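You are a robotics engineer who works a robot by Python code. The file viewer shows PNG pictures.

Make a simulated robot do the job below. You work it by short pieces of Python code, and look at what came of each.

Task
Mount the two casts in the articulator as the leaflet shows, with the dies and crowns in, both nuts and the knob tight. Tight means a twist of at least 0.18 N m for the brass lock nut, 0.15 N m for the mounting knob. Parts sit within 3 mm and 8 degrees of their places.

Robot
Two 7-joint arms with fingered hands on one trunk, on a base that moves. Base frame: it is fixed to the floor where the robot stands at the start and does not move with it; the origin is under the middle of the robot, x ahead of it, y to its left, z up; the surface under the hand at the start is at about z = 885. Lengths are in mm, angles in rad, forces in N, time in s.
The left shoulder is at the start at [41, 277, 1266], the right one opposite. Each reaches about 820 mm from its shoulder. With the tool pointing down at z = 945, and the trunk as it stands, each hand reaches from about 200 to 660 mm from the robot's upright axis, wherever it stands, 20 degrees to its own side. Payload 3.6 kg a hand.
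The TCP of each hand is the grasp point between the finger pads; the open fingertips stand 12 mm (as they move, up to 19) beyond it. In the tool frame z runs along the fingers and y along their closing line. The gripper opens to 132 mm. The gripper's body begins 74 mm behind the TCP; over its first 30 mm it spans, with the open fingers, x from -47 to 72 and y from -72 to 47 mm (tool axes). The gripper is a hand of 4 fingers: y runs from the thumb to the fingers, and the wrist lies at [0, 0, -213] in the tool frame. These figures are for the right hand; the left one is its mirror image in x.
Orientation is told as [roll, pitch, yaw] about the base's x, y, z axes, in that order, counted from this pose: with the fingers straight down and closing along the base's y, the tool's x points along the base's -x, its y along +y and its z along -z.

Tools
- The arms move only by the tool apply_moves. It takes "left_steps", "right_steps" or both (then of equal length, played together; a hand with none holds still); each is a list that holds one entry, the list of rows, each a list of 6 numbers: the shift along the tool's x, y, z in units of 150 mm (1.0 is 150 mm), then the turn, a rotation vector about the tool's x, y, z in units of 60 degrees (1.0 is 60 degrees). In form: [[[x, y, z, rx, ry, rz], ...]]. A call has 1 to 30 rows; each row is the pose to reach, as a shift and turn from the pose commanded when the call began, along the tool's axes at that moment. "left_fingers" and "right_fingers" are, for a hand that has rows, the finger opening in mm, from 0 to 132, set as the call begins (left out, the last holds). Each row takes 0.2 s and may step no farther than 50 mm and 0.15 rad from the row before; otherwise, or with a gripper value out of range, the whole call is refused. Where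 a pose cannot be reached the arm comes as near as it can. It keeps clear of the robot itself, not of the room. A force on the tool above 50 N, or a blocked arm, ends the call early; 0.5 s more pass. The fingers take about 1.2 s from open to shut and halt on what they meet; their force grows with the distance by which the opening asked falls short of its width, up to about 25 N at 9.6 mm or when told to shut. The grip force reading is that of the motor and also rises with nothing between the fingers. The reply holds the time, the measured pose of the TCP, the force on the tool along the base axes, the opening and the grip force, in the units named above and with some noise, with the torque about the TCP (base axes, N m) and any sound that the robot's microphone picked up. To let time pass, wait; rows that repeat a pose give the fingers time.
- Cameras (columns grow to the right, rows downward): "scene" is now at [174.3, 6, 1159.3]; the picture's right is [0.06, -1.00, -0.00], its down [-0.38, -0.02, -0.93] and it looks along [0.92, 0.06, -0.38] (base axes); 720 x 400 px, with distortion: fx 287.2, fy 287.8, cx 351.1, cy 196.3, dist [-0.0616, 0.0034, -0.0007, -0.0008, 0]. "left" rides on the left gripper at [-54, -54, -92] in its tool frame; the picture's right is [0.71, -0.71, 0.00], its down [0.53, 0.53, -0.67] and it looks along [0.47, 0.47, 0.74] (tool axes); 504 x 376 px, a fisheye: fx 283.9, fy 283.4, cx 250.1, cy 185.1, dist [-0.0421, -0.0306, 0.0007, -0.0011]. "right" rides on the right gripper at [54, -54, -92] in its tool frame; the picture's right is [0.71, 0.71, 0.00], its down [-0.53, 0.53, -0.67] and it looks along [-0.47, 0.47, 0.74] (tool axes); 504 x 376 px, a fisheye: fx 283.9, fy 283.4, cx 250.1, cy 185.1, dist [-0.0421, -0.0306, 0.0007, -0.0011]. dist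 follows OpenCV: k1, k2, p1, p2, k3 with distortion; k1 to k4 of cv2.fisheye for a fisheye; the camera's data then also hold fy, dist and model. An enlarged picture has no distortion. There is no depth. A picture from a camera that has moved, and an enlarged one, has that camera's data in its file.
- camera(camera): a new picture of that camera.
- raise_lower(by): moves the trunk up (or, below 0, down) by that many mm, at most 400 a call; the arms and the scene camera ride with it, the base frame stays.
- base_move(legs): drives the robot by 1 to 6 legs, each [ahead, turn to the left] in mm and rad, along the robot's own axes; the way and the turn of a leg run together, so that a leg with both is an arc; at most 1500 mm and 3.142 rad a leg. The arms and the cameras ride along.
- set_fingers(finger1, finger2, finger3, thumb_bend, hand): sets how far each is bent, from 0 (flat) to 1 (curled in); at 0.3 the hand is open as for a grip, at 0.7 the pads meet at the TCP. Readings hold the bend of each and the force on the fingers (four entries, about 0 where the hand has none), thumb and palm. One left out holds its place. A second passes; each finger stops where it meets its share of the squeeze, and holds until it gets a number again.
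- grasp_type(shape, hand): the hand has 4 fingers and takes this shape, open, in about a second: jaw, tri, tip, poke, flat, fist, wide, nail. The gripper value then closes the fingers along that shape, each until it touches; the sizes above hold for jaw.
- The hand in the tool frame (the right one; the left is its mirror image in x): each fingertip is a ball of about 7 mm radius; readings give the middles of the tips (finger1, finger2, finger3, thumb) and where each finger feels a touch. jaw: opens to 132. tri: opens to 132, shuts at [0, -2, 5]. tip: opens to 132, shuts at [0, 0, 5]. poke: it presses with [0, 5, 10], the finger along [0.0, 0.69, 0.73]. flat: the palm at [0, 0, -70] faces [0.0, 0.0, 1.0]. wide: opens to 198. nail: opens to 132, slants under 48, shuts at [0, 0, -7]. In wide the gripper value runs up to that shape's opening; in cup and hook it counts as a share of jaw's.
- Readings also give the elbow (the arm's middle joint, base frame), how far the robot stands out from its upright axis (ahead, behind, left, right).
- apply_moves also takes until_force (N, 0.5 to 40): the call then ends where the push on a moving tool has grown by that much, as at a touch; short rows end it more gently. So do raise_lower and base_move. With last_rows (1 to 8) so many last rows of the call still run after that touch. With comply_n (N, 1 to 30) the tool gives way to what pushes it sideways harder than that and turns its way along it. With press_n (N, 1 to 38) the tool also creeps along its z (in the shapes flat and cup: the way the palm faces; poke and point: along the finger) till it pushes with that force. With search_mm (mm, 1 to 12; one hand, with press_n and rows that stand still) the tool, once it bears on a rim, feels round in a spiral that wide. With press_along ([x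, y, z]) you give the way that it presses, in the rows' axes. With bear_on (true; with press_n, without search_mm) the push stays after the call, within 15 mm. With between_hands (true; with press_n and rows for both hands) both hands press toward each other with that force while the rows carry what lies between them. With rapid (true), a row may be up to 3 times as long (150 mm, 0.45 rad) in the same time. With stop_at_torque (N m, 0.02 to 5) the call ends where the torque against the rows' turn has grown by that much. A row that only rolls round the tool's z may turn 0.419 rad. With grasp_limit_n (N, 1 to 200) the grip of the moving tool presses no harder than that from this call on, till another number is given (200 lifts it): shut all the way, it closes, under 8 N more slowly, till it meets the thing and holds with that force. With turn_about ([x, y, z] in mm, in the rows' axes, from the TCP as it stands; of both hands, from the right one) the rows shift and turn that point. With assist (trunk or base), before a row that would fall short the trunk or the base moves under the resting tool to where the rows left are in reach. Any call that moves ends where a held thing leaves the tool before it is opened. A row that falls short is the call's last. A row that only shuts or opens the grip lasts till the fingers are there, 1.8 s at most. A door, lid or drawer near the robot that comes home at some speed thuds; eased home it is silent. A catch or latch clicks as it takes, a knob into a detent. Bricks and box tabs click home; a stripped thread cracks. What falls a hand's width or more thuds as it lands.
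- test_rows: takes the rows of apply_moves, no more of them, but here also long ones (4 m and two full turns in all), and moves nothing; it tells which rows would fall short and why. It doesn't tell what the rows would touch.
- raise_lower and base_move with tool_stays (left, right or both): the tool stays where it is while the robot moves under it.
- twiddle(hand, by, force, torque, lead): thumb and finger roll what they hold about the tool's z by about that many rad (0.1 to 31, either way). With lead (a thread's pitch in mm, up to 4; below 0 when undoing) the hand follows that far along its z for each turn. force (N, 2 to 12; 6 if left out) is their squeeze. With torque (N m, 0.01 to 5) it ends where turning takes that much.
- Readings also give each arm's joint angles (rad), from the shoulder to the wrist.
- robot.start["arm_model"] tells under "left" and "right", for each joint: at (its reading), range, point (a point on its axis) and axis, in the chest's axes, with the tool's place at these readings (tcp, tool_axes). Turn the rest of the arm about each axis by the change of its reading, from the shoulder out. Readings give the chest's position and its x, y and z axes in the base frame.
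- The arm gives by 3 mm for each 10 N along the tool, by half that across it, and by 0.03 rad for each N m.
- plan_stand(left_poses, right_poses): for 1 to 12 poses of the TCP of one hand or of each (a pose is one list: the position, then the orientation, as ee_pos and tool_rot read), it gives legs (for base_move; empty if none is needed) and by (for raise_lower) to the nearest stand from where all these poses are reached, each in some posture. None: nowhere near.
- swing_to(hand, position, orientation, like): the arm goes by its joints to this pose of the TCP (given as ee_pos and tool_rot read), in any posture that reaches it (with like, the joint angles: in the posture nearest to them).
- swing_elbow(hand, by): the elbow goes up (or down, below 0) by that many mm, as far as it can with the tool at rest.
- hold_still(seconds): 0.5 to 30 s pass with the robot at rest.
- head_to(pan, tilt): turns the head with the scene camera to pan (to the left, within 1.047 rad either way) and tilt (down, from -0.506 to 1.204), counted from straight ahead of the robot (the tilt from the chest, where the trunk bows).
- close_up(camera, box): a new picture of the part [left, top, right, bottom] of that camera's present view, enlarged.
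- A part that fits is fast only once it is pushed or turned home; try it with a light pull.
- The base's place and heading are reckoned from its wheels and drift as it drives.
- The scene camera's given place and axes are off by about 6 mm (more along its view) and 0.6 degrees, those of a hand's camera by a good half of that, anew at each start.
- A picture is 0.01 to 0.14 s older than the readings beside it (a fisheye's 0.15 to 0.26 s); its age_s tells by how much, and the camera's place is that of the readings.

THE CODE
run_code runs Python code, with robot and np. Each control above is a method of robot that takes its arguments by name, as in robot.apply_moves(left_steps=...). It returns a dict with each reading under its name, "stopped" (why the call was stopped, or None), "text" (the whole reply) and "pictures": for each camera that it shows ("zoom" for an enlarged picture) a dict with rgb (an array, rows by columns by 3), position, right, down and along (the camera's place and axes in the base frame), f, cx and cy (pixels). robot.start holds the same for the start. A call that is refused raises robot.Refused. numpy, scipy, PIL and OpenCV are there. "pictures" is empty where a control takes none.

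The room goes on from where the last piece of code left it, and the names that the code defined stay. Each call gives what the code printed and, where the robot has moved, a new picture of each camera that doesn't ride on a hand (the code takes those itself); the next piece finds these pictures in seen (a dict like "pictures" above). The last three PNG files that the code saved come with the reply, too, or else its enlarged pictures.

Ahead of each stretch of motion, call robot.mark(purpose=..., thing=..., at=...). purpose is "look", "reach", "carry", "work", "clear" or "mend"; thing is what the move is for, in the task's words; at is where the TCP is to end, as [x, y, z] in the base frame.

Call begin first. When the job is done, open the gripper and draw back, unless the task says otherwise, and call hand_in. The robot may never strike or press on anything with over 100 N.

Request:
begin()

```text
The code runs in /workdir/runs/start0.
time_s: 0.0
left_ee_pos: [385.6, 164.6, 1157.7]
left_tool_rot: [0.0, 0.003, -0.001]
left_wrist_force: [-0.2, 0.5, -0.5]
left_torque: [-0.02, 0.0, 0.0]
left_opening: 131.7
left_finger_force: 0.0
left_shape: jaw
left_bend: [0.3, 0.3, 0.3, 0.3]
left_finger forces: [0.0, 0.0, 0.0, 0.0, 0.1, 0.1]
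left_fingertips: [[-72.8, 0.0, 5.4], [0.1, 72.6, 4.4], [73.0, -0.1, 5.5], [0.0, -73.1, 4.1]]
left_joint angles: [1.464, 0.92, -0.965, 1.99, -1.37, 1.805, -0.166]
left_elbow: [311.8, 435.3, 1300.2]
right_ee_pos: [383.5, -166.0, 1222.1]
right_tool_rot: [0.001, 0.002, 0.001]
right_wrist_force: [-0.1, -0.1, 0.3]
right_torque: [-0.01, 0.0, 0.0]
right_opening: 131.9
right_finger_force: 0.0
right_shape: jaw
right_bend: [0.3, 0.3, 0.3, 0.3]
right_finger forces: [0.0, 0.0, 0.0, 0.1, 0.0, 0.1]
right_fingertips: [[72.3, 0.4, 4.4], [0.7, 72.1, 5.2], [-71.4, 0.0, 5.0], [0.2, -73.1, 5.4]]
right_joint angles: [1.599, 0.939, -0.934, 1.904, 1.901, -1.878, -0.185]
right_elbow: [306.3, -431.9, 1340.8]
trunk travel left (down, up): [-525.0, 151.0]
robot x, y, heading: [-0.3, 0.3, 0.001]
stands out: [466.0, 250.0, 502.0, 496.0]
chest position: [4.2, 0.1, 1247.4]
chest axes: [[1.0, 0.0, -0.0075], [0.0, 1.0, 0.0], [0.0075, 0.0, 1.0]]
head pan, tilt: [0.061, 0.384]
at 0 s; pictures: scene
```

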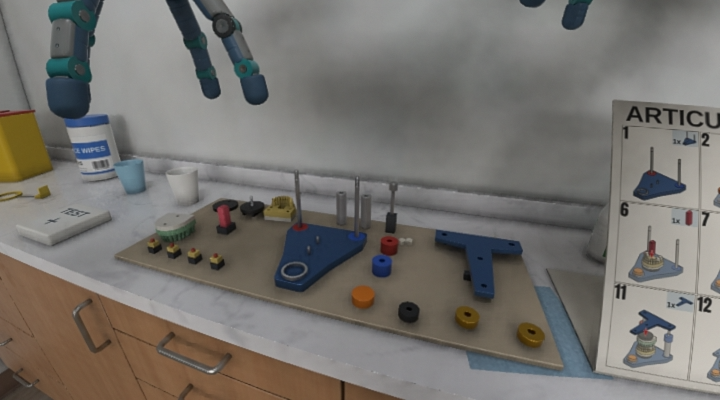

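```python
print(robot.start.keys())
print(robot.start['arm_model'])
from PIL import Image
robot.mark(purpose="look", thing="leaflet", at=[383.5,-166,1222])
r=robot.head_to(pan=-0.75, tilt=0.35)
print(r['text'])
```

```text
dict_keys(['stopped', 'text', 'time_s', 'left_ee_pos', 'left_tool_rot', 'left_wrist_force', 'left_torque', 'left_opening', 'left_finger_force', 'left_shape', 'left_bend', 'left_finger forces', 'left_fingertips', 'left_joint angles', 'left_elbow', 'right_ee_pos', 'right_tool_rot', 'right_wrist_force', 'right_torque', 'right_opening', 'right_finger_force', 'right_shape', 'right_bend', 'right_finger forces', 'right_fingertips', 'right_joint angles', 'right_elbow', 'trunk travel left (down, up)', 'robot x, y, heading', 'stands out', 'chest position', 'chest axes', 'head pan, tilt', 'pictures', 'arm_model'])
{'left': {'at': [1.46398, 0.91892, -0.96569, 1.99002, -1.36973, 1.80415, -0.16563], 'range': [[-1.15192, 2.96706], [-0.40143, 2.56563], [-2.56563, 2.56563], [0.03491, 2.51327], [-2.86234, 2.86234], [-2.00713, 2.00713], [-3.00197, 3.00197]], 'point': [[18.8, 214.6, 1.5], [38.8, 277.3, 18.7], [114.6, 331.6, 27.0], [307.1, 435.2, 55.1], [349.6, 352.8, 82.4], [380.7, 164.8, 127.9], [381.1, 164.8, 72.9]], 'axis': [[0.0003, -0.9553, -0.2955], [0.1057, -0.2938, 0.95], [-0.8097, -0.58, -0.0893], [0.2413, -0.1905, -0.9516], [-0.1589, 0.9596, -0.2324], [0.9863, 0.1651, 0.0073], [-0.0073, -0.0001, 1.0]], 'slides': [False, False, False, False, False, False, False], 'tcp': [382.3, 164.9, -85.0], 'tool_axes': [[-1.0, -0.0001, -0.0073], [-0.0001, 1.0, 0.0001], [0.0073, 0.0001, -1.0]]}, 'right': {'at': [1.5989, 0.93916, -0.93305, 1.90468, 1.90119, -1.87867, -0.18553], 'range': [[-1.15192, 2.96706], [-0.40143, 2.56563], [-2.56563, 2.56563], [0.03491, 2.51327], [-2.86234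, 2.86234], [-2.00713, 2.00713], [-3.00197, 3.00197]], 'point': [[18.8, -214.6, 1.5], [38.9, -276.5, 21.3], [114.0, -329.2, 39.8], [302.7, -429.0, 94.6], [345.2, -350.6, 131.9], [379.2, -167.2, 191.5], [379.6, -167.2, 136.5]], 'axis': [[-0.0003, -0.9553, 0.2955], [0.0289, -0.2954, -0.9549], [0.8021, -0.5632, 0.1985], [-0.3784, -0.2221, 0.8986], [0.1736, 0.9365, 0.3046], [0.9828, -0.1846, 0.0073], [0.0074, 0.0002, -1.0]], 'slides': [False, False, False, False, False, False, False], 'tcp': [380.8, -167.2, -21.3], 'tool_axes': [[-1.0, 0.0001, -0.0074], [0.0, 1.0, 0.0002], [0.0074, 0.0002, -1.0]]}}
time_s: 1.5
left_ee_pos: [385.8, 164.7, 1157.3]
left_tool_rot: [0.0, 0.003, -0.001]
left_wrist_force: [-0.4, -0.3, 0.1]
left_torque: [-0.02, 0.0, 0.01]
left_opening: 131.7
left_finger_force: 0.0
left_shape: jaw
left_bend: [0.3, 0.3, 0.3, 0.3]
left_finger forces: [0.0, 0.0, 0.0, 0.1, 0.0, 0.0]
left_fingertips: [[-72.8, 0.0, 5.4], [0.1, 72.6, 4.4], [73.0, -0.1, 5.5], [0.0, -73.1, 4.1]]
left_joint angles: [1.463, 0.918, -0.967, 1.99, -1.37, 1.805, -0.166]
left_elbow: [313.2, 436.2, 1299.2]
right_ee_pos: [383.5, -166.0, 1221.8]
right_tool_rot: [0.001, 0.002, 0.001]
right_wrist_force: [-0.5, 0.6, 0.7]
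right_torque: [0.0, 0.01, -0.01]
right_opening: 131.9
right_finger_force: 0.0
right_shape: jaw
right_bend: [0.3, 0.3, 0.3, 0.3]
right_finger forces: [0.0, 0.0, 0.0, 0.1, 0.0, 0.0]
right_fingertips: [[72.3, 0.4, 4.4], [0.7, 72.1, 5.2], [-71.4, 0.0, 5.0], [0.2, -73.1, 5.4]]
right_joint angles: [1.599, 0.939, -0.934, 1.904, 1.901, -1.878, -0.185]
right_elbow: [306.3, -431.9, 1340.8]
trunk travel left (down, up): [-525.0, 151.0]
robot x, y, heading: [-0.3, 0.3, 0.001]
stands out: [466.0, 250.0, 502.0, 496.0]
chest position: [4.2, 0.1, 1247.4]
chest axes: [[1.0, 0.0, -0.0075], [0.0, 1.0, 0.0], [0.0075, 0.0, 1.0]]
head pan, tilt: [-0.752, 0.353]
at 2 s; pictures: scene
```

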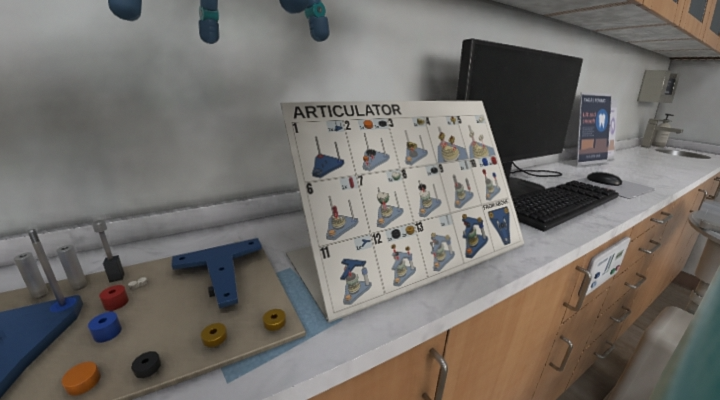

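```python
def save(p,name):
    Image.fromarray(np.asarray(p['rgb']).astype(np.uint8)).save(name)
def zoom(cam,box,name):
    r=robot.close_up(camera=cam,box=box)
    p=r['pictures']['zoom']
    save(p,name)
    return p
p=zoom('scene',[275,90,530,320],'leaf.png')
print(p['rgb'].shape,{k:v for k,v in p.items() if k!='rgb'})
p=zoom('scene',[285,110,405,190],'l1.png')
p=zoom('scene',[385,110,505,190],'l2.png')
```

```text
(399, 720, 3) {'position': array([ 148.3,  -67.3, 1162.6]), 'right': array([-6.827e-01, -7.307e-01,  6.000e-04]), 'down': array([-0.2528,  0.2354, -0.9385]), 'along': array([ 0.6856, -0.6408, -0.3454]), 'f': 480.5, 'cx': 268.7, 'cy': 183.4, 'age_s': 0.013}
at 2 s; pictures: leaf.png, l1.png, l2.png
```

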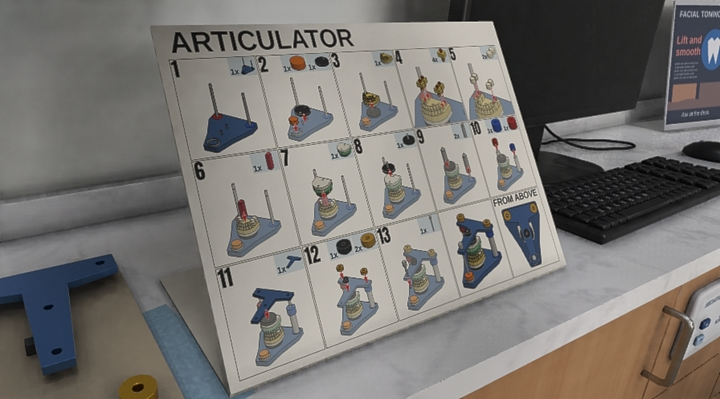

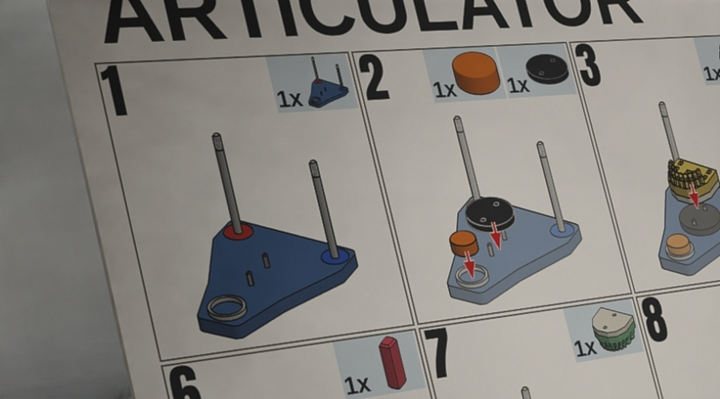

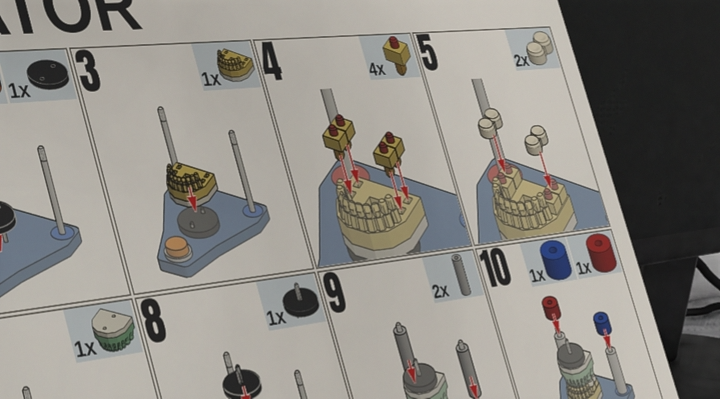

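```python
p=zoom('scene',[295,170,415,250],'l3.png')
p=zoom('scene',[400,150,520,230],'l4.png')
p=zoom('scene',[305,230,425,310],'l5.png')
```

```text
at 2 s; pictures: l3.png, l4.png, l5.png
```

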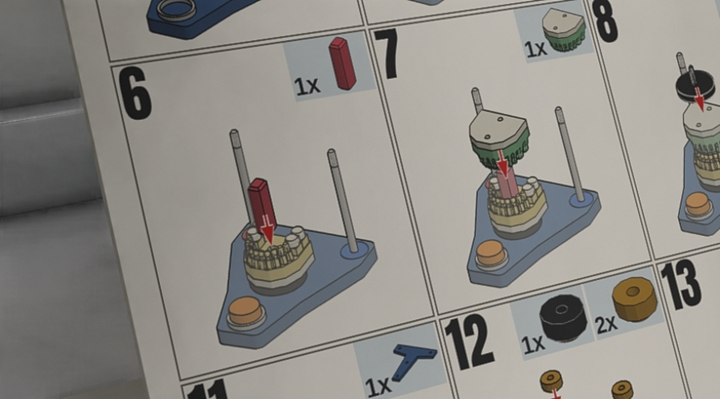

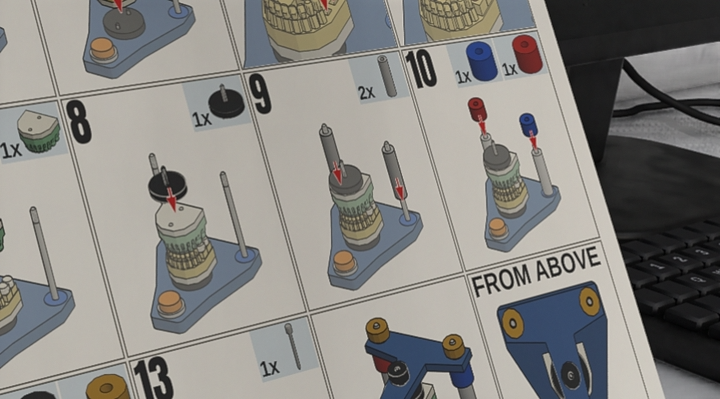

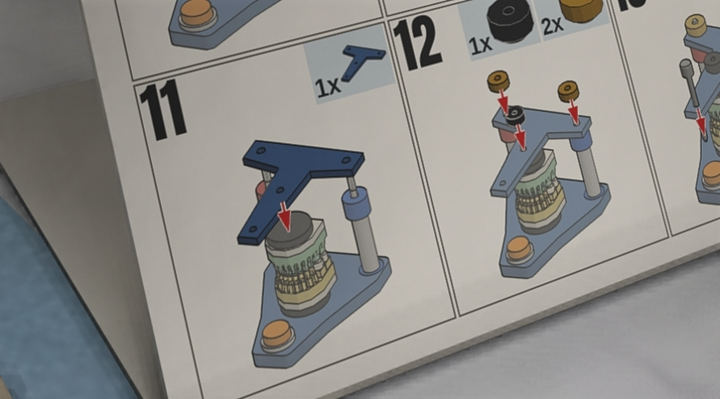

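```python
p=zoom('scene',[405,200,525,285],'l6.png')
p=zoom('scene',[430,115,490,170],'l7.png')
p=zoom('scene',[365,220,465,295],'l8.png')
```

```text
at 2 s; pictures: l6.png, l7.png, l8.png
```

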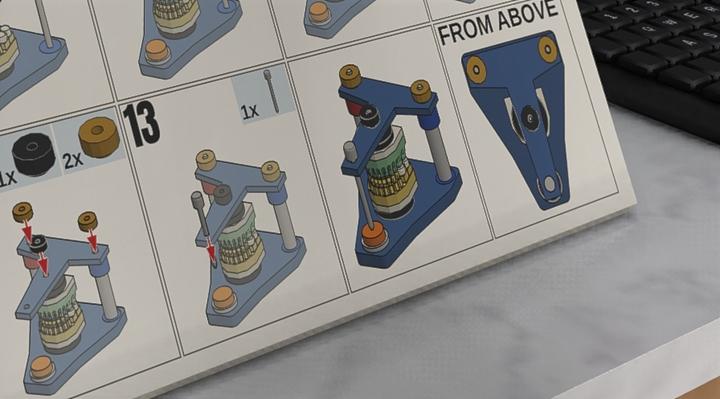

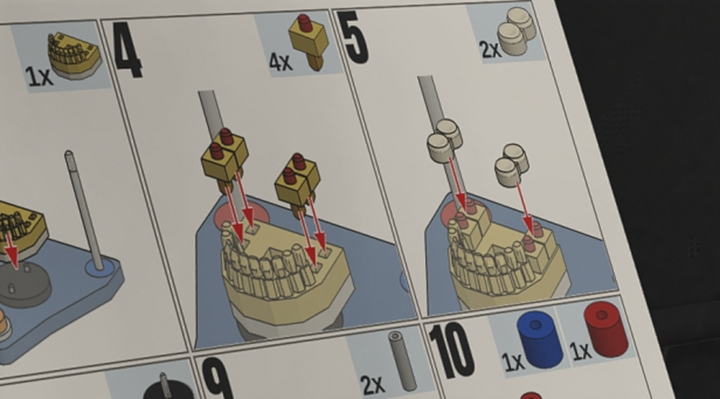

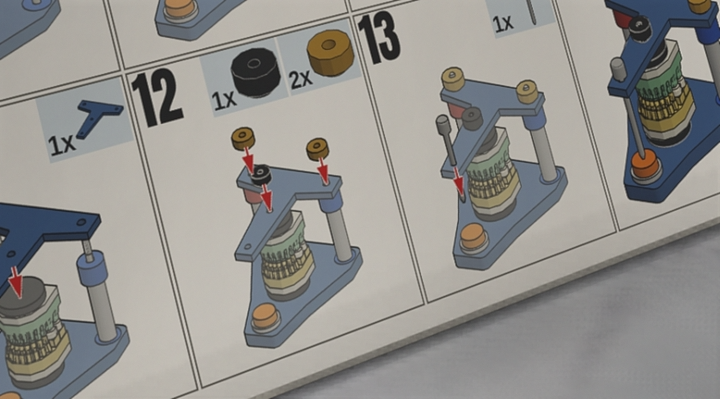

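```python
robot.mark(purpose="look", thing="parts on the board", at=[383.5,-166,1222])
r=robot.head_to(pan=0.1, tilt=0.7)
r=robot.camera(camera='scene')
P0=r['pictures']['scene']
print({k:v for k,v in P0.items() if k!='rgb'})
```

```text
{'position': array([ 165.2,    9. , 1129.5]), 'right': array([ 9.98e-02, -9.95e-01, -1.00e-04]), 'down': array([-0.6415, -0.0643, -0.7645]), 'along': array([ 0.7606,  0.0764, -0.6447]), 'f': 287.2, 'cx': 351.1, 'cy': 196.3, 'fy': 287.8, 'dist': array([-0.0616,  0.0034, -0.0007, -0.0008,  0.    ]), 'model': 'radial', 'age_s': 0.018}
at 3 s; pictures: scene
```

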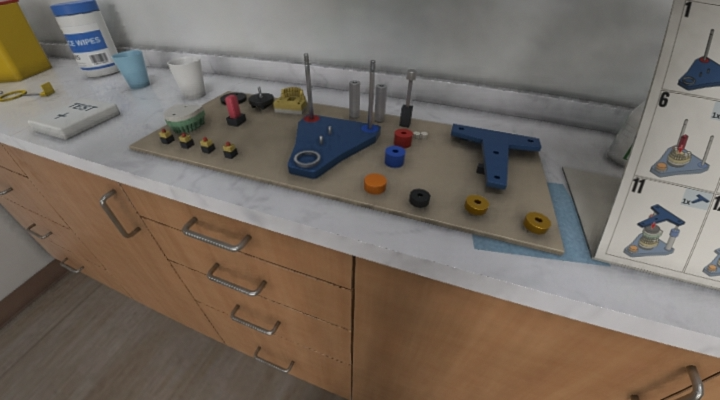

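```python
Z={}
Z['a']=zoom('scene',[145,80,265,170],'a.png')
Z['b']=zoom('scene',[255,45,425,185],'b.png')
Z['c']=zoom('scene',[400,110,570,240],'c.png')
for k in Z: print({a:v for a,v in Z[k].items() if a!='rgb'})
```

```text
{'position': array([ 165.2,    9. , 1129.5]), 'right': array([ 9.98e-02, -9.95e-01, -1.00e-04]), 'down': array([-0.6415, -0.0643, -0.7645]), 'along': array([ 0.7606,  0.0764, -0.6447]), 'f': 1209.9, 'cx': 995.0, 'cy': 509.6, 'age_s': 0.018}
{'position': array([ 165.2,    9. , 1129.5]), 'right': array([ 9.98e-02, -9.95e-01, -1.00e-04]), 'down': array([-0.6415, -0.0643, -0.7645]), 'along': array([ 0.7606,  0.0764, -0.6447]), 'f': 799.4, 'cx': 391.5, 'cy': 430.0, 'age_s': 0.018}
{'position': array([ 165.2,    9. , 1129.5]), 'right': array([ 9.98e-02, -9.95e-01, -1.00e-04]), 'down': array([-0.6415, -0.0643, -0.7645]), 'along': array([ 0.7606,  0.0764, -0.6447]), 'f': 844.4, 'cx': -49.0, 'cy': 264.4, 'age_s': 0.018}
at 3 s; pictures: a.png, b.png, c.png
```

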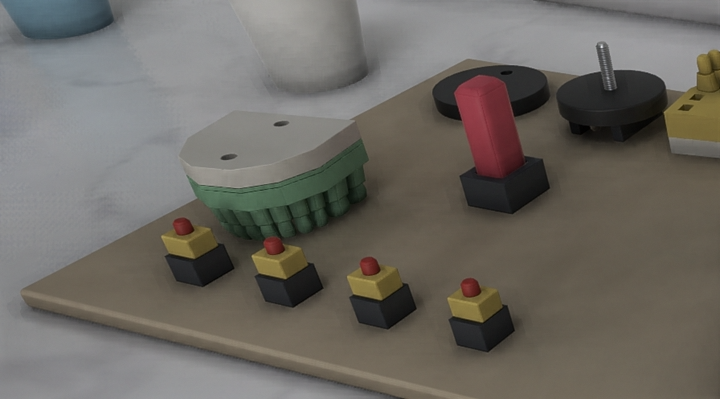

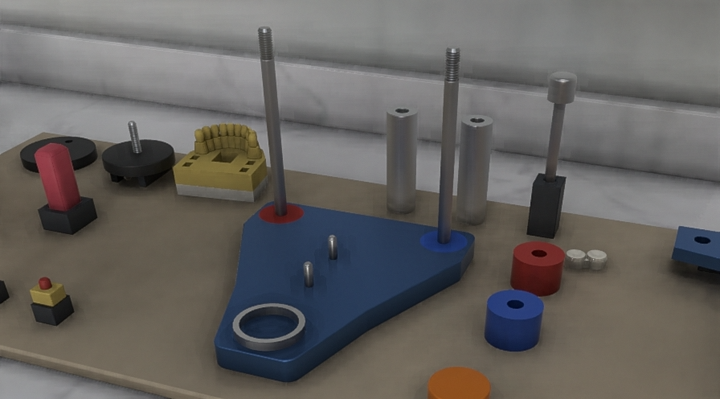

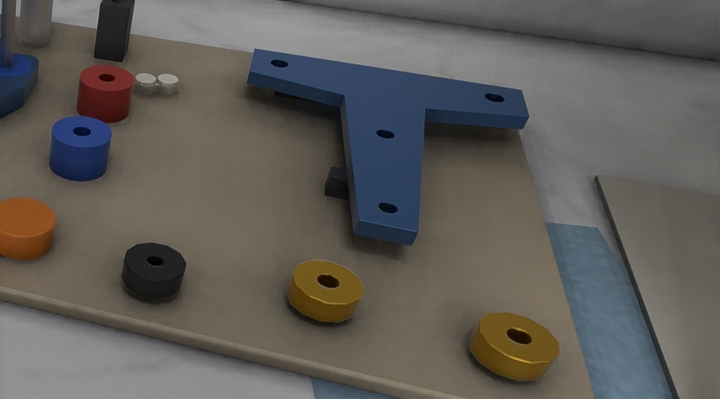

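```python
Z['d']=zoom('scene',[215,75,325,135],'a.png')
Z['e']=zoom('scene',[335,60,445,150],'b.png')
Z['f']=zoom('scene',[270,105,390,185],'c.png')
```

```text
at 3 s; pictures: a.png, b.png, c.png
```

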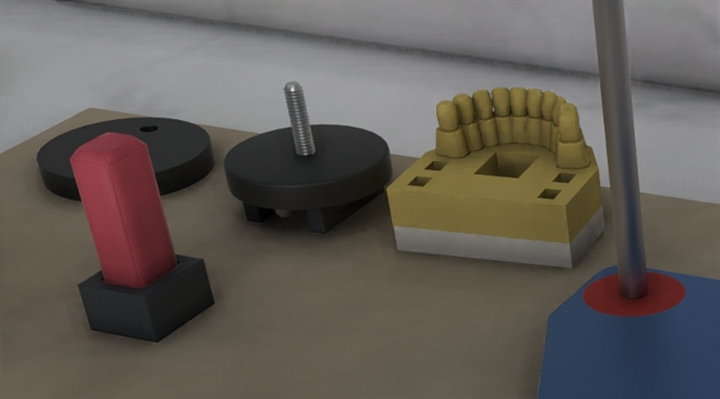

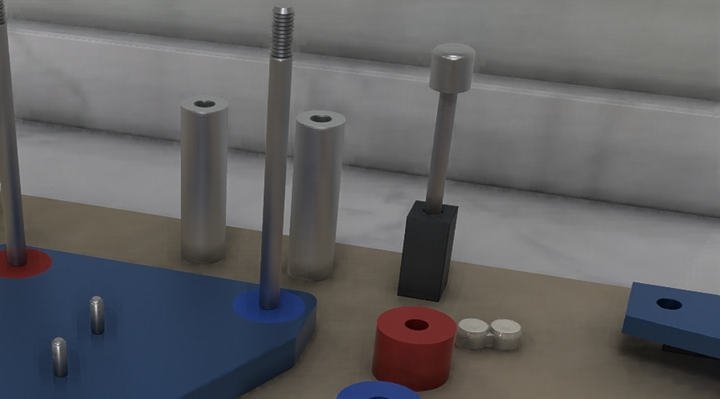

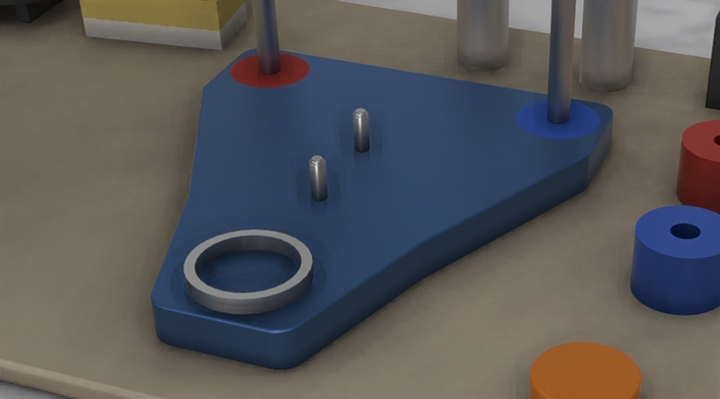

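```python
L0=robot.camera(camera='left')['pictures']['left']
R0=robot.camera(camera='right')['pictures']['right']
save(L0,'a.png');save(R0,'b.png')
for p in (L0,R0): print({a:v for a,v in p.items() if a!='rgb'})
```

```text
{'position': array([ 439. ,  109.6, 1249.1]), 'right': array([-0.707 , -0.7072,  0.0009]), 'down': array([-0.5252,  0.526 ,  0.6689]), 'along': array([-0.4735,  0.4725, -0.7433]), 'f': 283.9, 'cx': 250.1, 'cy': 185.1, 'fy': 283.4, 'dist': array([-0.0421, -0.0306,  0.0007, -0.0011]), 'model': 'fisheye', 'age_s': 0.201}
{'position': array([ 330.1, -220.4, 1312.6]), 'right': array([-0.7075,  0.7068,  0.0038]), 'down': array([0.5278, 0.5247, 0.668 ]), 'along': array([ 0.47  ,  0.4746, -0.7442]), 'f': 283.9, 'cx': 250.1, 'cy': 185.1, 'fy': 283.4, 'dist': array([-0.0421, -0.0306,  0.0007, -0.0011]), 'model': 'fisheye', 'age_s': 0.232}
at 3 s; pictures: a.png, b.png
```

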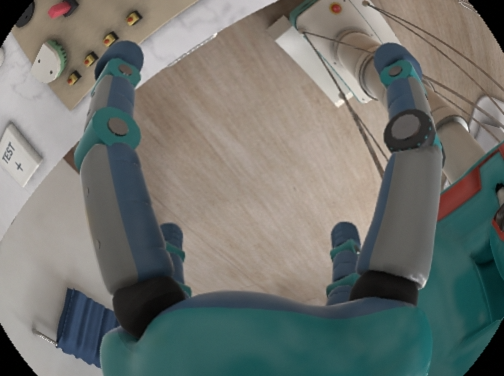

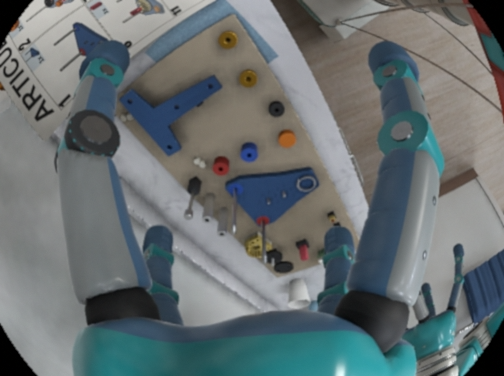

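```python
Z['r1']=zoom('right',[110,60,230,170],'a.png')
Z['r2']=zoom('right',[170,120,330,280],'b.png')
Z['l1']=zoom('left',[0,0,160,110],'c.png')
for k in ['r1','r2','l1']: print({a:v for a,v in Z[k].items() if a!='rgb'}, Z[k]['rgb'].shape)
```

```text
{'position': array([ 330.1, -220.4, 1312.6]), 'right': array([-0.7075,  0.7068,  0.0038]), 'down': array([0.5278, 0.5247, 0.668 ]), 'along': array([ 0.47  ,  0.4746, -0.7442]), 'f': 948.7, 'cx': 571.3, 'cy': 532.9, 'age_s': 0.232} (504, 504, 3)
{'position': array([ 330.1, -220.4, 1312.6]), 'right': array([-0.7075,  0.7068,  0.0038]), 'down': array([0.5278, 0.5247, 0.668 ]), 'along': array([ 0.47  ,  0.4746, -0.7442]), 'f': 827.2, 'cx': 252.2, 'cy': 202.2, 'age_s': 0.232} (504, 504, 3)
{'position': array([ 439. ,  109.6, 1249.1]), 'right': array([-0.707 , -0.7072,  0.0009]), 'down': array([-0.5252,  0.526 ,  0.6689]), 'along': array([-0.4735,  0.4725, -0.7433]), 'f': 270.8, 'cx': 580.6, 'cy': 580.6, 'age_s': 0.201} (504, 504, 3)
at 3 s; pictures: a.png, b.png, c.png
```

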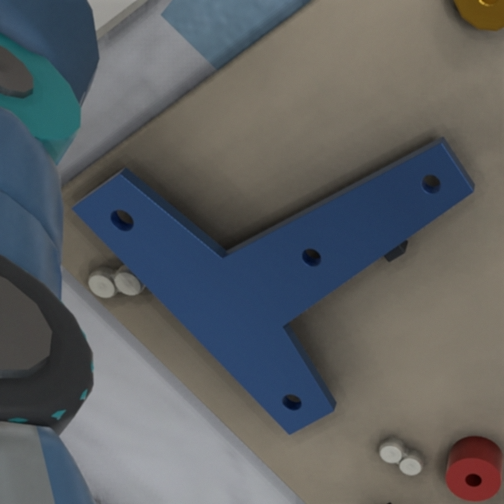

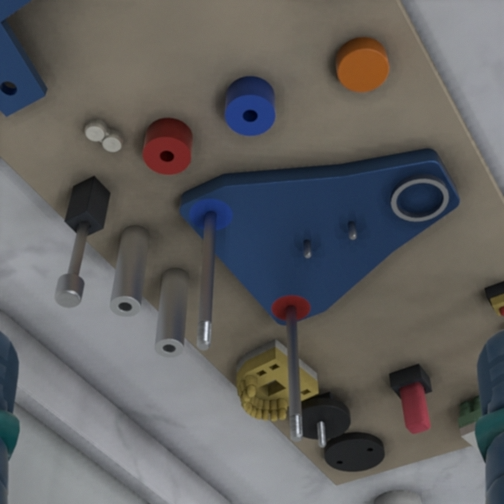

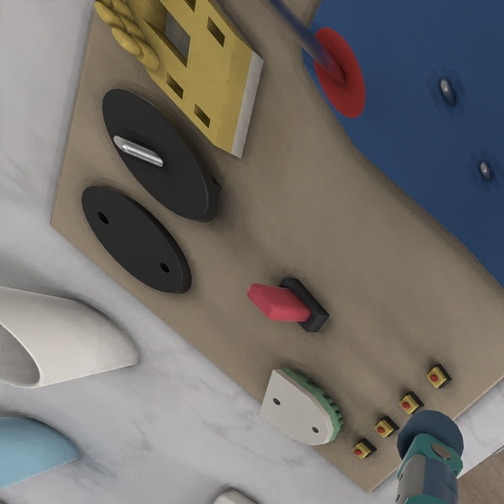

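```python
import cv2, pickle
from scipy.spatial.transform import Rotation as Rot
from scipy.optimize import least_squares
np.set_printoptions(precision=2,suppress=True,linewidth=160)
def Rc(p):
    M=np.array([p['right'],p['down'],p['along']],float).T
    u,s,vt=np.linalg.svd(M); return u@vt
def ray_cam(p,uv):
    uv=np.array(uv,float)
    if 'dist' in p:
        K=np.array([[p['f'],0,p['cx']],[0,p['fy'],p['cy']],[0,0,1]])
        if p['model']=='fisheye':
            q=cv2.fisheye.undistortPoints(uv.reshape(1,1,2),K,np.array(p['dist']))[0,0]
        else:
            q=cv2.undistortPoints(uv.reshape(1,1,2),K,np.array(p['dist']))[0,0]
    else:
        q=(uv-[p['cx'],p['cy']])/p['f']
    d=np.array([q[0],q[1],1.0]); return d/np.linalg.norm(d)
def ray(p,uv): return np.array(p['position'],float), Rc(p)@ray_cam(p,uv)
def proj(p,X):
    X=np.atleast_2d(np.array(X,float))
    c=(X-p['position'])@Rc(p)
    if 'dist' in p:
        K=np.array([[p['f'],0,p['cx']],[0,p['fy'],p['cy']],[0,0,1]])
        if p['model']=='fisheye':
            uv=cv2.fisheye.projectPoints(c.reshape(-1,1,3),np.zeros(3),np.zeros(3),K,np.array(p['dist']))[0].reshape(-1,2)
        else:
            uv=cv2.projectPoints(c.reshape(-1,1,3),np.zeros(3),np.zeros(3),K,np.array(p['dist']))[0].reshape(-1,2)
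    else:
        uv=c[:,:2]/c[:,2:]*p['f']+[p['cx'],p['cy']]
    return uv if len(uv)>1 else uv[0]
def onz(p,uv,z):
    o,d=ray(p,uv); return o+d*(z-o[2])/d[2]
def tri(*obs):
    A=np.zeros((3,3));b=np.zeros(3);rs=[]
    for p,uv in obs:
        o,d=ray(p,uv);M=np.eye(3)-np.outer(d,d);A+=M;b+=M@o;rs.append((o,M))
    X=np.linalg.solve(A,b)
    return X,np.array([np.linalg.norm(M@(X-o)) for o,M in rs])
pts={
'ring':[(Z['f'],(248,263)),(Z['r2'],(420,199))],
'pinF top':[(Z['f'],(317,157)),(Z['r2'],(352,237)),(Z['l1'],(483,166))],
'pinB top':[(Z['f'],(360,110)),(Z['r2'],(307,256)),(Z['l1'],(442,85))],
'red base':[(Z['f'],(269,70)),(Z['r2'],(291,307)),(Z['l1'],(340,73))],
'blue base':[(Z['f'],(558,119)),(Z['r2'],(209,215))],
'red top':[(Z['b'],(264,28)),(Z['r2'],(296,437))],
'blue top':[(Z['b'],(453,50)),(Z['r2'],(205,344))],
'redsp':[(Z['b'],(539,254)),(Z['r2'],(167,156))],
'bluesp':[(Z['b'],(515,304)),(Z['r2'],(250,116))],
'sl1':[(Z['e'],(204,104)),(Z['r2'],(169,348))],
'sl2':[(Z['e'],(320,119)),(Z['r2'],(125,307))],
'Tl':[(Z['c'],(279,63)),(Z['r1'],(291,402))],
'Tr':[(Z['c'],(494,97)),(Z['r1'],(121,219))],
'Tm':[(Z['c'],(385,133)),(Z['r1'],(311,257))],
'Tf':[(Z['c'],(388,207)),(Z['r1'],(431,183))],
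'stud':[(Z['d'],(292,84)),(Z['r2'],(323,445)),(Z['l1'],(117,143))],
'lp hole':[(Z['d'],(149,129)),(Z['l1'],(103,218))],
'die1':[(Z['a'],(182,222)),(Z['l1'],(361,450))],
'die4':[(Z['a'],(470,283)),(Z['l1'],(434,377))],
'uc h1':[(Z['a'],(281,124)),(Z['l1'],(276,401))],
'uc h2':[(Z['a'],(228,157)),(Z['l1'],(315,430))],
}
for k,v in pts.items(): print(k,*tri(*v))
```

```text
ring [502.99 107.14 911.83] [2.67 2.67]
pinF top [549.27  94.75 921.22] [2.46 3.32 1.64]
pinB top [582.69  87.32 920.5 ] [2.77 3.35 1.87]
red base [635.63 128.85 907.73] [2.3  3.31 1.78]
blue base [613.92  23.95 905.16] [2.82 2.82]
red top [ 639.7   129.46 1015.81] [2.55 2.55]
blue top [ 611.64   23.64 1014.77] [2.99 2.99]
redsp [591.61 -31.95 911.01] [2.88 2.88]
bluesp [533.68 -17.17 911.52] [2.76 2.76]
sl1 [686.31  56.63 957.97] [2.87 2.87]
sl2 [674.64   8.71 957.56] [3.01 3.01]
Tl [ 619.07 -129.52  910.8 ] [2.26 2.26]
Tr [ 591.68 -235.94  909.69] [1.68 1.68]
Tm [ 547.02 -167.1   910.73] [1.93 1.93]
Tf [ 482.74 -150.25  910.98] [1.81 1.81]
stud [716.34 252.2  933.35] [3.43 3.36 3.14]
lp hole [751.67 321.11 902.44] [2.99 2.99]
die1 [548.06 353.54 920.08] [0.41 0.41]
die4 [520.51 231.05 916.71] [1.19 1.19]
uc h1 [620.38 355.19 928.47] [2.24 2.24]
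uc h2 [586.46 357.52 929.  ] [2.34 2.34]
at 3 s; pictures: none, as the robot has not moved
```

```python
for uv in [(0,140),(150,195),(350,245),(560,290),(715,320)]:
    print('edge',onz(P0,uv,885))
for uv in [(132,148),(562,247),(520,140),(232,93)]:
    print('board',onz(P0,uv,893))
for uv in [(30,190),(100,300),(230,375)]:
    print('floor',onz(P0,uv,0))
Z['lb']=zoom('left',[250,0,504,250],'a.png')
Z['rb']=zoom('right',[250,0,504,250],'b.png')
for L,R in [([[745,310,900,0,0,0],[548,353,915,0,0,0],[566,91,930,0,0,0],[637,129,1030,0,0,0]],[[615,-235,900,0,0,0],[686,57,950,0,0,0],[430,-200,900,0,0,0],[637,129,1030,0,0,0]]),]:
    r=robot.plan_stand(left_poses=L,right_poses=R); print(r['text'])
    r=robot.plan_stand(left_poses=L); print(r['text'])
    r=robot.plan_stand(right_poses=R); print(r['text'])
```

```text
edge [554.89 745.47 885.  ]
edge [428.76 311.88 885.  ]
edge [370.91  30.87 885.  ]
edge [ 332.14 -180.68  885.  ]
edge [ 305.62 -326.91  885.  ]
board [531.77 413.74 893.  ]
board [ 381.81 -200.54  893.  ]
board [ 621.94 -236.96  893.  ]
board [781.68 345.24 893.  ]
floor [1342.54 2328.51    0.  ]
floor [ 674.09 1182.53    0.  ]
floor [466.44 475.48   0.  ]
legs: [[0.0, 0.983], [270.4, 0.0], [0.0, -1.244]]
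by: -200.0
legs: [[0.0, 0.785], [212.1, 0.0], [0.0, -1.047]]
by: -100.0
legs: [[0.0, 1.047]]
by: 0.0
at 3 s; pictures: scene, a.png, b.png
```

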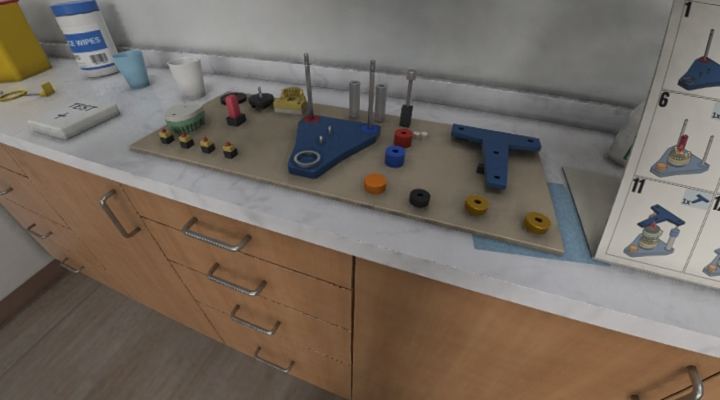

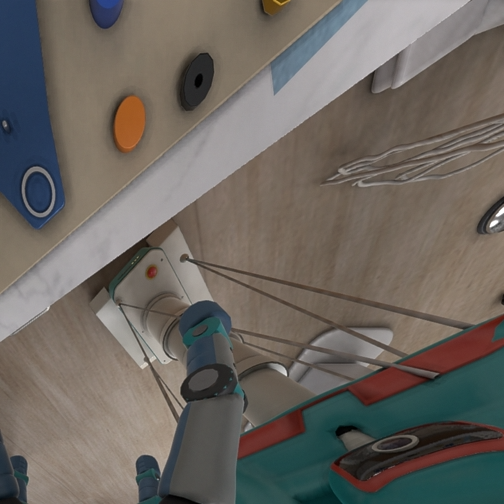

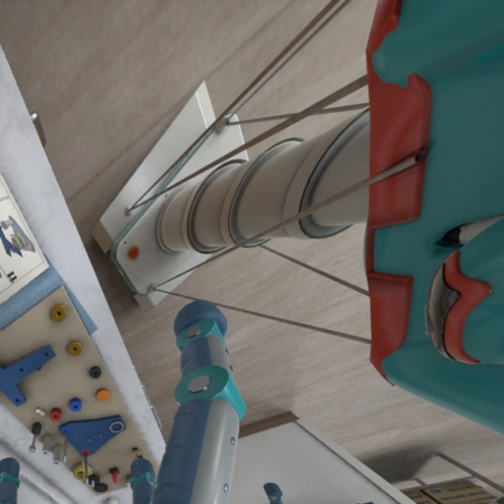

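```python
print('estop',*tri((Z['lb'],(152,272)),(Z['rb'],(133,252))))
print('rod R',*tri((Z['lb'],(186,258)),(Z['rb'],(128,211))))
print('rod L',*tri((Z['lb'],(120,301)),(Z['rb'],(153,289))))
for z in (0,100,200):
    print(z,[onz(Z['lb'],uv,z) for uv in [(177,228),(90,303),(143,369)]],[onz(Z['rb'],uv,z) for uv in [(93,233),(104,252),(150,308),(204,82)]])
save(robot.close_up(camera='left',box=[250,0,400,130])['pictures']['zoom'],'a.png')
save(robot.close_up(camera='right',box=[290,0,460,130])['pictures']['zoom'],'b.png')
```

```text
estop [176.75 -51.58 261.33] [2.05 2.05]
rod R [ 130.25 -158.49  283.02] [1.71 1.71]
rod L [193.7   97.39 303.96] [5.68 5.68]
0 [array([ 168.35, -254.64,   -0.  ]), array([229.1, 211.1,   0. ]), array([-301.14,  216.61,    0.  ])] [array([ 231.29, -198.76,    0.  ]), array([ 237.65, -110.05,    0.  ]), array([205.21, 264.33,   0.  ]), array([-290.75, -207.2 ,    0.  ])]
100 [array([ 190.02, -225.48,  100.  ]), array([245.91, 202.98, 100.  ]), array([-241.89,  208.04,  100.  ])] [array([ 238.82, -200.41,  100.  ]), array([ 244.69, -118.46,  100.  ]), array([214.73, 227.41, 100.  ]), array([-243.45, -208.21,  100.  ])]
200 [array([ 211.69, -196.32,  200.  ]), array([262.71, 194.85, 200.  ]), array([-182.63,  199.48,  200.  ])] [array([ 246.34, -202.06,  200.  ]), array([ 251.73, -126.87,  200.  ]), array([224.24, 190.48, 200.  ]), array([-196.15, -209.21,  200.  ])]
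at 3 s; pictures: a.png, b.png
```

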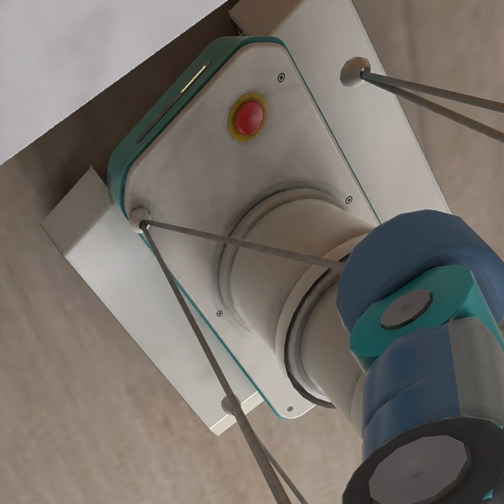

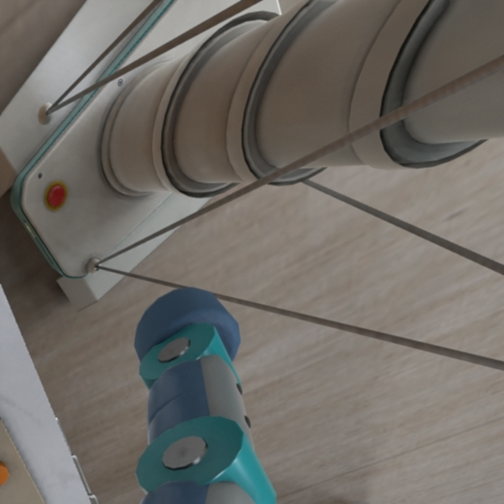

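```python
for z in (900,1030):
  for y in (277,0):
    for x in range(500,900,40):
        r=robot.plan_stand(left_poses=[[x,y,z,0,0,0]])
        print(z,y,x,r['text'].replace('\n',' | '))
```

```text
900 277 500 legs: [] | by: 0.0
900 277 540 legs: [[0.0, -0.262]] | by: 0.0
900 277 580 legs: [[0.0, -0.262]] | by: -100.0
900 277 620 legs: [[75.0, 0.0], [0.0, -0.262]] | by: 0.0
900 277 660 legs: [[75.0, 0.0], [0.0, -0.262]] | by: -100.0
900 277 700 legs: [[0.0, 0.785], [106.1, 0.0], [0.0, -1.309]] | by: 0.0
900 277 740 legs: [[0.0, 0.785], [106.1, 0.0], [0.0, -1.309]] | by: -200.0
900 277 780 legs: [[0.0, 1.25], [237.2, 0.0], [0.0, -2.297]] | by: 0.0
900 277 820 legs: [[0.0, 1.25], [237.2, 0.0], [0.0, -2.297]] | by: -100.0
900 277 860 legs: [[0.0, 0.983], [270.4, 0.0], [0.0, -2.553]] | by: 0.0
900 0 500 legs: [[0.0, -0.262]] | by: -100.0
900 0 540 legs: [[75.0, 0.0], [0.0, -0.262]] | by: 0.0
900 0 580 legs: [[0.0, -0.785], [106.1, 0.0], [0.0, 0.524]] | by: 0.0
900 0 620 legs: [[0.0, -0.785], [106.1, 0.0], [0.0, 0.524]] | by: -100.0
900 0 660 legs: [[0.0, -1.107], [167.7, 0.0], [0.0, 0.845]] | by: -100.0
900 0 700 legs: [[0.0, -1.047]] | by: 0.0
900 0 740 legs: [[0.0, -1.047]] | by: -200.0
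900 0 780 legs: [[75.0, 0.0], [0.0, -1.571]] | by: 0.0
900 0 820 legs: [[75.0, 0.0], [0.0, -1.571]] | by: -100.0
900 0 860 legs: [[0.0, 0.983], [270.4, 0.0], [0.0, -2.553]] | by: -100.0
1030 277 500 legs: [] | by: 0.0
1030 277 540 legs: [[0.0, -0.262]] | by: 0.0
1030 277 580 legs: [[0.0, -0.262]] | by: 0.0
1030 277 620 legs: [[75.0, 0.0], [0.0, -0.262]] | by: 0.0
1030 277 660 legs: [[75.0, 0.0], [0.0, -0.262]] | by: 0.0
1030 277 700 legs: [[0.0, 0.785], [106.1, 0.0], [0.0, -1.309]] | by: 0.0
1030 277 740 legs: [[0.0, 0.785], [106.1, 0.0], [0.0, -1.309]] | by: 0.0
1030 277 780 legs: [[0.0, 1.25], [237.2, 0.0], [0.0, -2.297]] | by: 0.0
1030 277 820 legs: [[0.0, 1.25], [237.2, 0.0], [0.0, -2.297]] | by: 0.0
1030 277 860 legs: [[0.0, 0.983], [270.4, 0.0], [0.0, -2.553]] | by: 0.0
1030 0 500 legs: [[0.0, -0.262]] | by: 0.0
1030 0 540 legs: [[75.0, 0.0], [0.0, -0.262]] | by: 0.0
1030 0 580 legs: [[75.0, 0.0], [0.0, -0.262]] | by: 0.0
1030 0 620 legs: [[0.0, -0.785], [106.1, 0.0], [0.0, 0.524]] | by: 0.0
1030 0 660 legs: [[0.0, -1.107], [167.7, 0.0], [0.0, 0.845]] | by: 0.0
1030 0 700 legs: [[0.0, -1.047]] | by: 0.0
1030 0 740 legs: [[0.0, -1.571], [75.0, 0.0], [0.0, 0.524]] | by: 0.0
1030 0 780 legs: [[75.0, 0.0], [0.0, -1.571]] | by: 0.0
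1030 0 820 legs: [[75.0, 0.0], [0.0, -1.571]] | by: 0.0
1030 0 860 legs: [[0.0, 0.983], [270.4, 0.0], [0.0, -2.553]] | by: 0.0
at 3 s; pictures: scene
```

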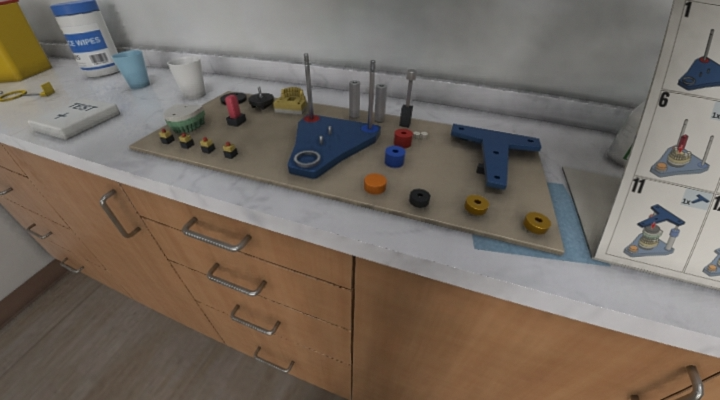

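```python
RD=np.diag([-1.,1.,-1.])
def rpy2R(rpy): return Rot.from_euler('xyz',rpy).as_matrix()@RD
def R2rpy(R): return Rot.from_matrix(R@RD).as_euler('xyz')
def pose(r,h): return np.array(r[h+'_ee_pos'],float), rpy2R(r[h+'_tool_rot'])
def row(p0,R0_,p,R):
    return list(R0_.T@(np.array(p)-p0)/150)+list(Rot.from_matrix(R0_.T@R).as_rotvec()/(np.pi/3))
AM=robot.start['arm_model']
def fk(h,q,links=False):
    m=AM[h];R=np.eye(3);t=np.zeros(3);P=[];A=[]
    for i in range(7):
        a=np.array(m['axis'][i]);a/=np.linalg.norm(a);c=np.array(m['point'][i])
        P.append(R@c+t);A.append(R@a)
        Ri=Rot.from_rotvec(a*(q[i]-m['at'][i])).as_matrix()
        t=R@(c-Ri@c)+t;R=R@Ri
    p=R@np.array(m['tcp'])+t;Rt=R@np.array(m['tool_axes']).T
    return (p,Rt,np.array(P),np.array(A)) if links else (p,Rt)
S=robot.start
for h in ('left','right'):
    p,R=fk(h,S[h+'_joint angles']);C=np.array(S['chest axes']).T
    print(C@p+S['chest position'],S[h+'_ee_pos'],R2rpy(C@R))
p0,R0_=pose(S,'left')
for z in (900,1030):
  for x in range(560,800,40):
    r=robot.test_rows(left_steps=[[row(p0,R0_,[x,277,z],RD)]])
    print(z,x,r['text'])
```

```text
[ 386.08  165.47 1159.84] [385.6, 164.6, 1157.7] [ 0. -0.  0.]
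[ 385.03 -167.02 1223.05] [383.5, -166.0, 1222.1] [ 0.  0. -0.]
900 560 every row is in reach
left fingertips at the last pose, as now bent (base frame): [[632.0, 278.0, 897.0], [559.0, 351.0, 897.0], [486.0, 277.0, 897.0], [559.0, 205.0, 897.0]]
900 600 every row is in reach
left fingertips at the last pose, as now bent (base frame): [[672.0, 278.0, 898.0], [599.0, 351.0, 897.0], [526.0, 277.0, 897.0], [599.0, 205.0, 897.0]]
900 640 left hand would fall short: row 1 (row 1: the arm is stretched; short by 15.0 mm and 0.0 rad; the last pose is in reach with the trunk moved by -50.0 mm; with assist the robot looks for a place from which the rows are in reach)
left fingertips at the last pose, as now bent (base frame): [[712.0, 278.0, 898.0], [639.0, 351.0, 898.0], [566.0, 278.0, 897.0], [639.0, 205.0, 898.0]]
900 680 left hand would fall short: row 1 (row 1: the arm is stretched; short by 61.0 mm and 0.0 rad; no clear posture reaches the last pose from here; it does with the base 100.0 mm ahead and 0.0 to the left; it does with the tool turned by [0.0, -0.524, 0.0] rad about the base axes; with assist the robot looks for a place from which the rows are in reach)
left fingertips at the last pose, as now bent (base frame): [[752.0, 278.0, 898.0], [679.0, 351.0, 898.0], [606.0, 278.0, 897.0], [679.0, 205.0, 898.0]]
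900 720 left hand would fall short: row 1 (row 1: the arm is stretched; short by 107.0 mm and 0.0 rad; no clear posture reaches the last pose from here; it does with the base 200.0 mm ahead and 0.0 to the left; with assist the robot looks for a place from which the rows are in reach)
left fingertips at the last pose, as now bent (base frame): [[792.0, 278.0, 898.0], [719.0, 351.0, 898.0], [646.0, 278.0, 898.0], [719.0, 205.0, 898.0]]
900 760 left hand would fall short: row 1 (row 1: the arm is stretched; short by 150.0 mm and 0.0 rad; no clear posture reaches the last pose from here; it does with the base 200.0 mm ahead and 0.0 to the left; with assist the robot looks for a place from which the rows are in reach)
left fingertips at the last pose, as now bent (base frame): [[832.0, 278.0, 898.0], [759.0, 351.0, 898.0], [686.0, 278.0, 898.0], [759.0, 205.0, 898.0]]
1030 560 every row is in reach
left fingertips at the last pose, as now bent (base frame): [[632.0, 278.0, 1027.0], [559.0, 351.0, 1027.0], [486.0, 277.0, 1027.0], [559.0, 205.0, 1027.0]]
1030 600 every row is in reach
left fingertips at the last pose, as now bent (base frame): [[672.0, 278.0, 1028.0], [599.0, 351.0, 1027.0], [526.0, 277.0, 1027.0], [599.0, 205.0, 1027.0]]
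1030 640 every row is in reach
left fingertips at the last pose, as now bent (base frame): [[712.0, 278.0, 1028.0], [639.0, 351.0, 1028.0], [566.0, 278.0, 1027.0], [639.0, 205.0, 1028.0]]
1030 680 left hand would fall short: row 1 (row 1: the arm is stretched; short by 40.0 mm and 0.0 rad; no clear posture reaches the last pose from here; it does with the base 100.0 mm ahead and 0.0 to the left; it does with the tool turned by [0.0, -0.524, 0.0] rad about the base axes; with assist the robot looks for a place from which the rows are in reach)
left fingertips at the last pose, as now bent (base frame): [[752.0, 278.0, 1028.0], [679.0, 351.0, 1028.0], [606.0, 278.0, 1027.0], [679.0, 205.0, 1028.0]]
1030 720 left hand would fall short: row 1 (row 1: the arm is stretched; short by 83.0 mm and 0.0 rad; no clear posture reaches the last pose from here; it does with the base 200.0 mm ahead and 0.0 to the left; with assist the robot looks for a place from which the rows are in reach)
left fingertips at the last pose, as now bent (base frame): [[792.0, 278.0, 1028.0], [719.0, 351.0, 1028.0], [646.0, 278.0, 1028.0], [719.0, 205.0, 1028.0]]
1030 760 left hand would fall short: row 1 (row 1: the arm is stretched; short by 126.0 mm and 0.0 rad; no clear posture reaches the last pose from here; it does with the base 200.0 mm ahead and 0.0 to the left; with assist the robot looks for a place from which the rows are in reach)
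left fingertips at the last pose, as now bent (base frame): [[832.0, 278.0, 1028.0], [759.0, 351.0, 1028.0], [686.0, 278.0, 1028.0], [759.0, 205.0, 1028.0]]
at 3 s; pictures: scene
```

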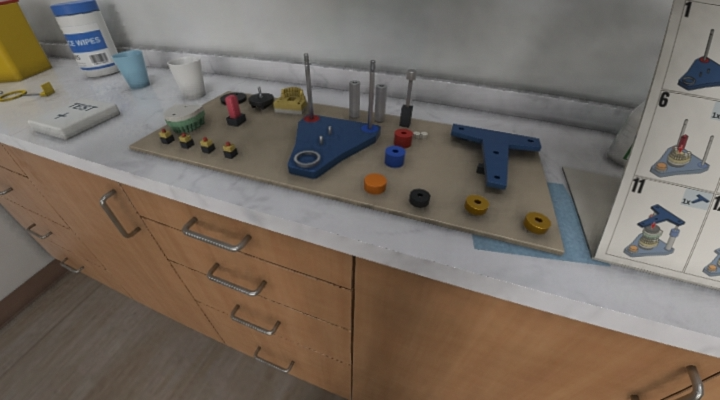

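```python
Z['g']=zoom('scene',[130,180,470,400],'a.png')
Z['h']=zoom('right',[270,0,400,260],'b.png')
Z['i']=zoom('left',[100,0,330,130],'c.png')
```

```text
at 3 s; pictures: a.png, b.png, c.png
```

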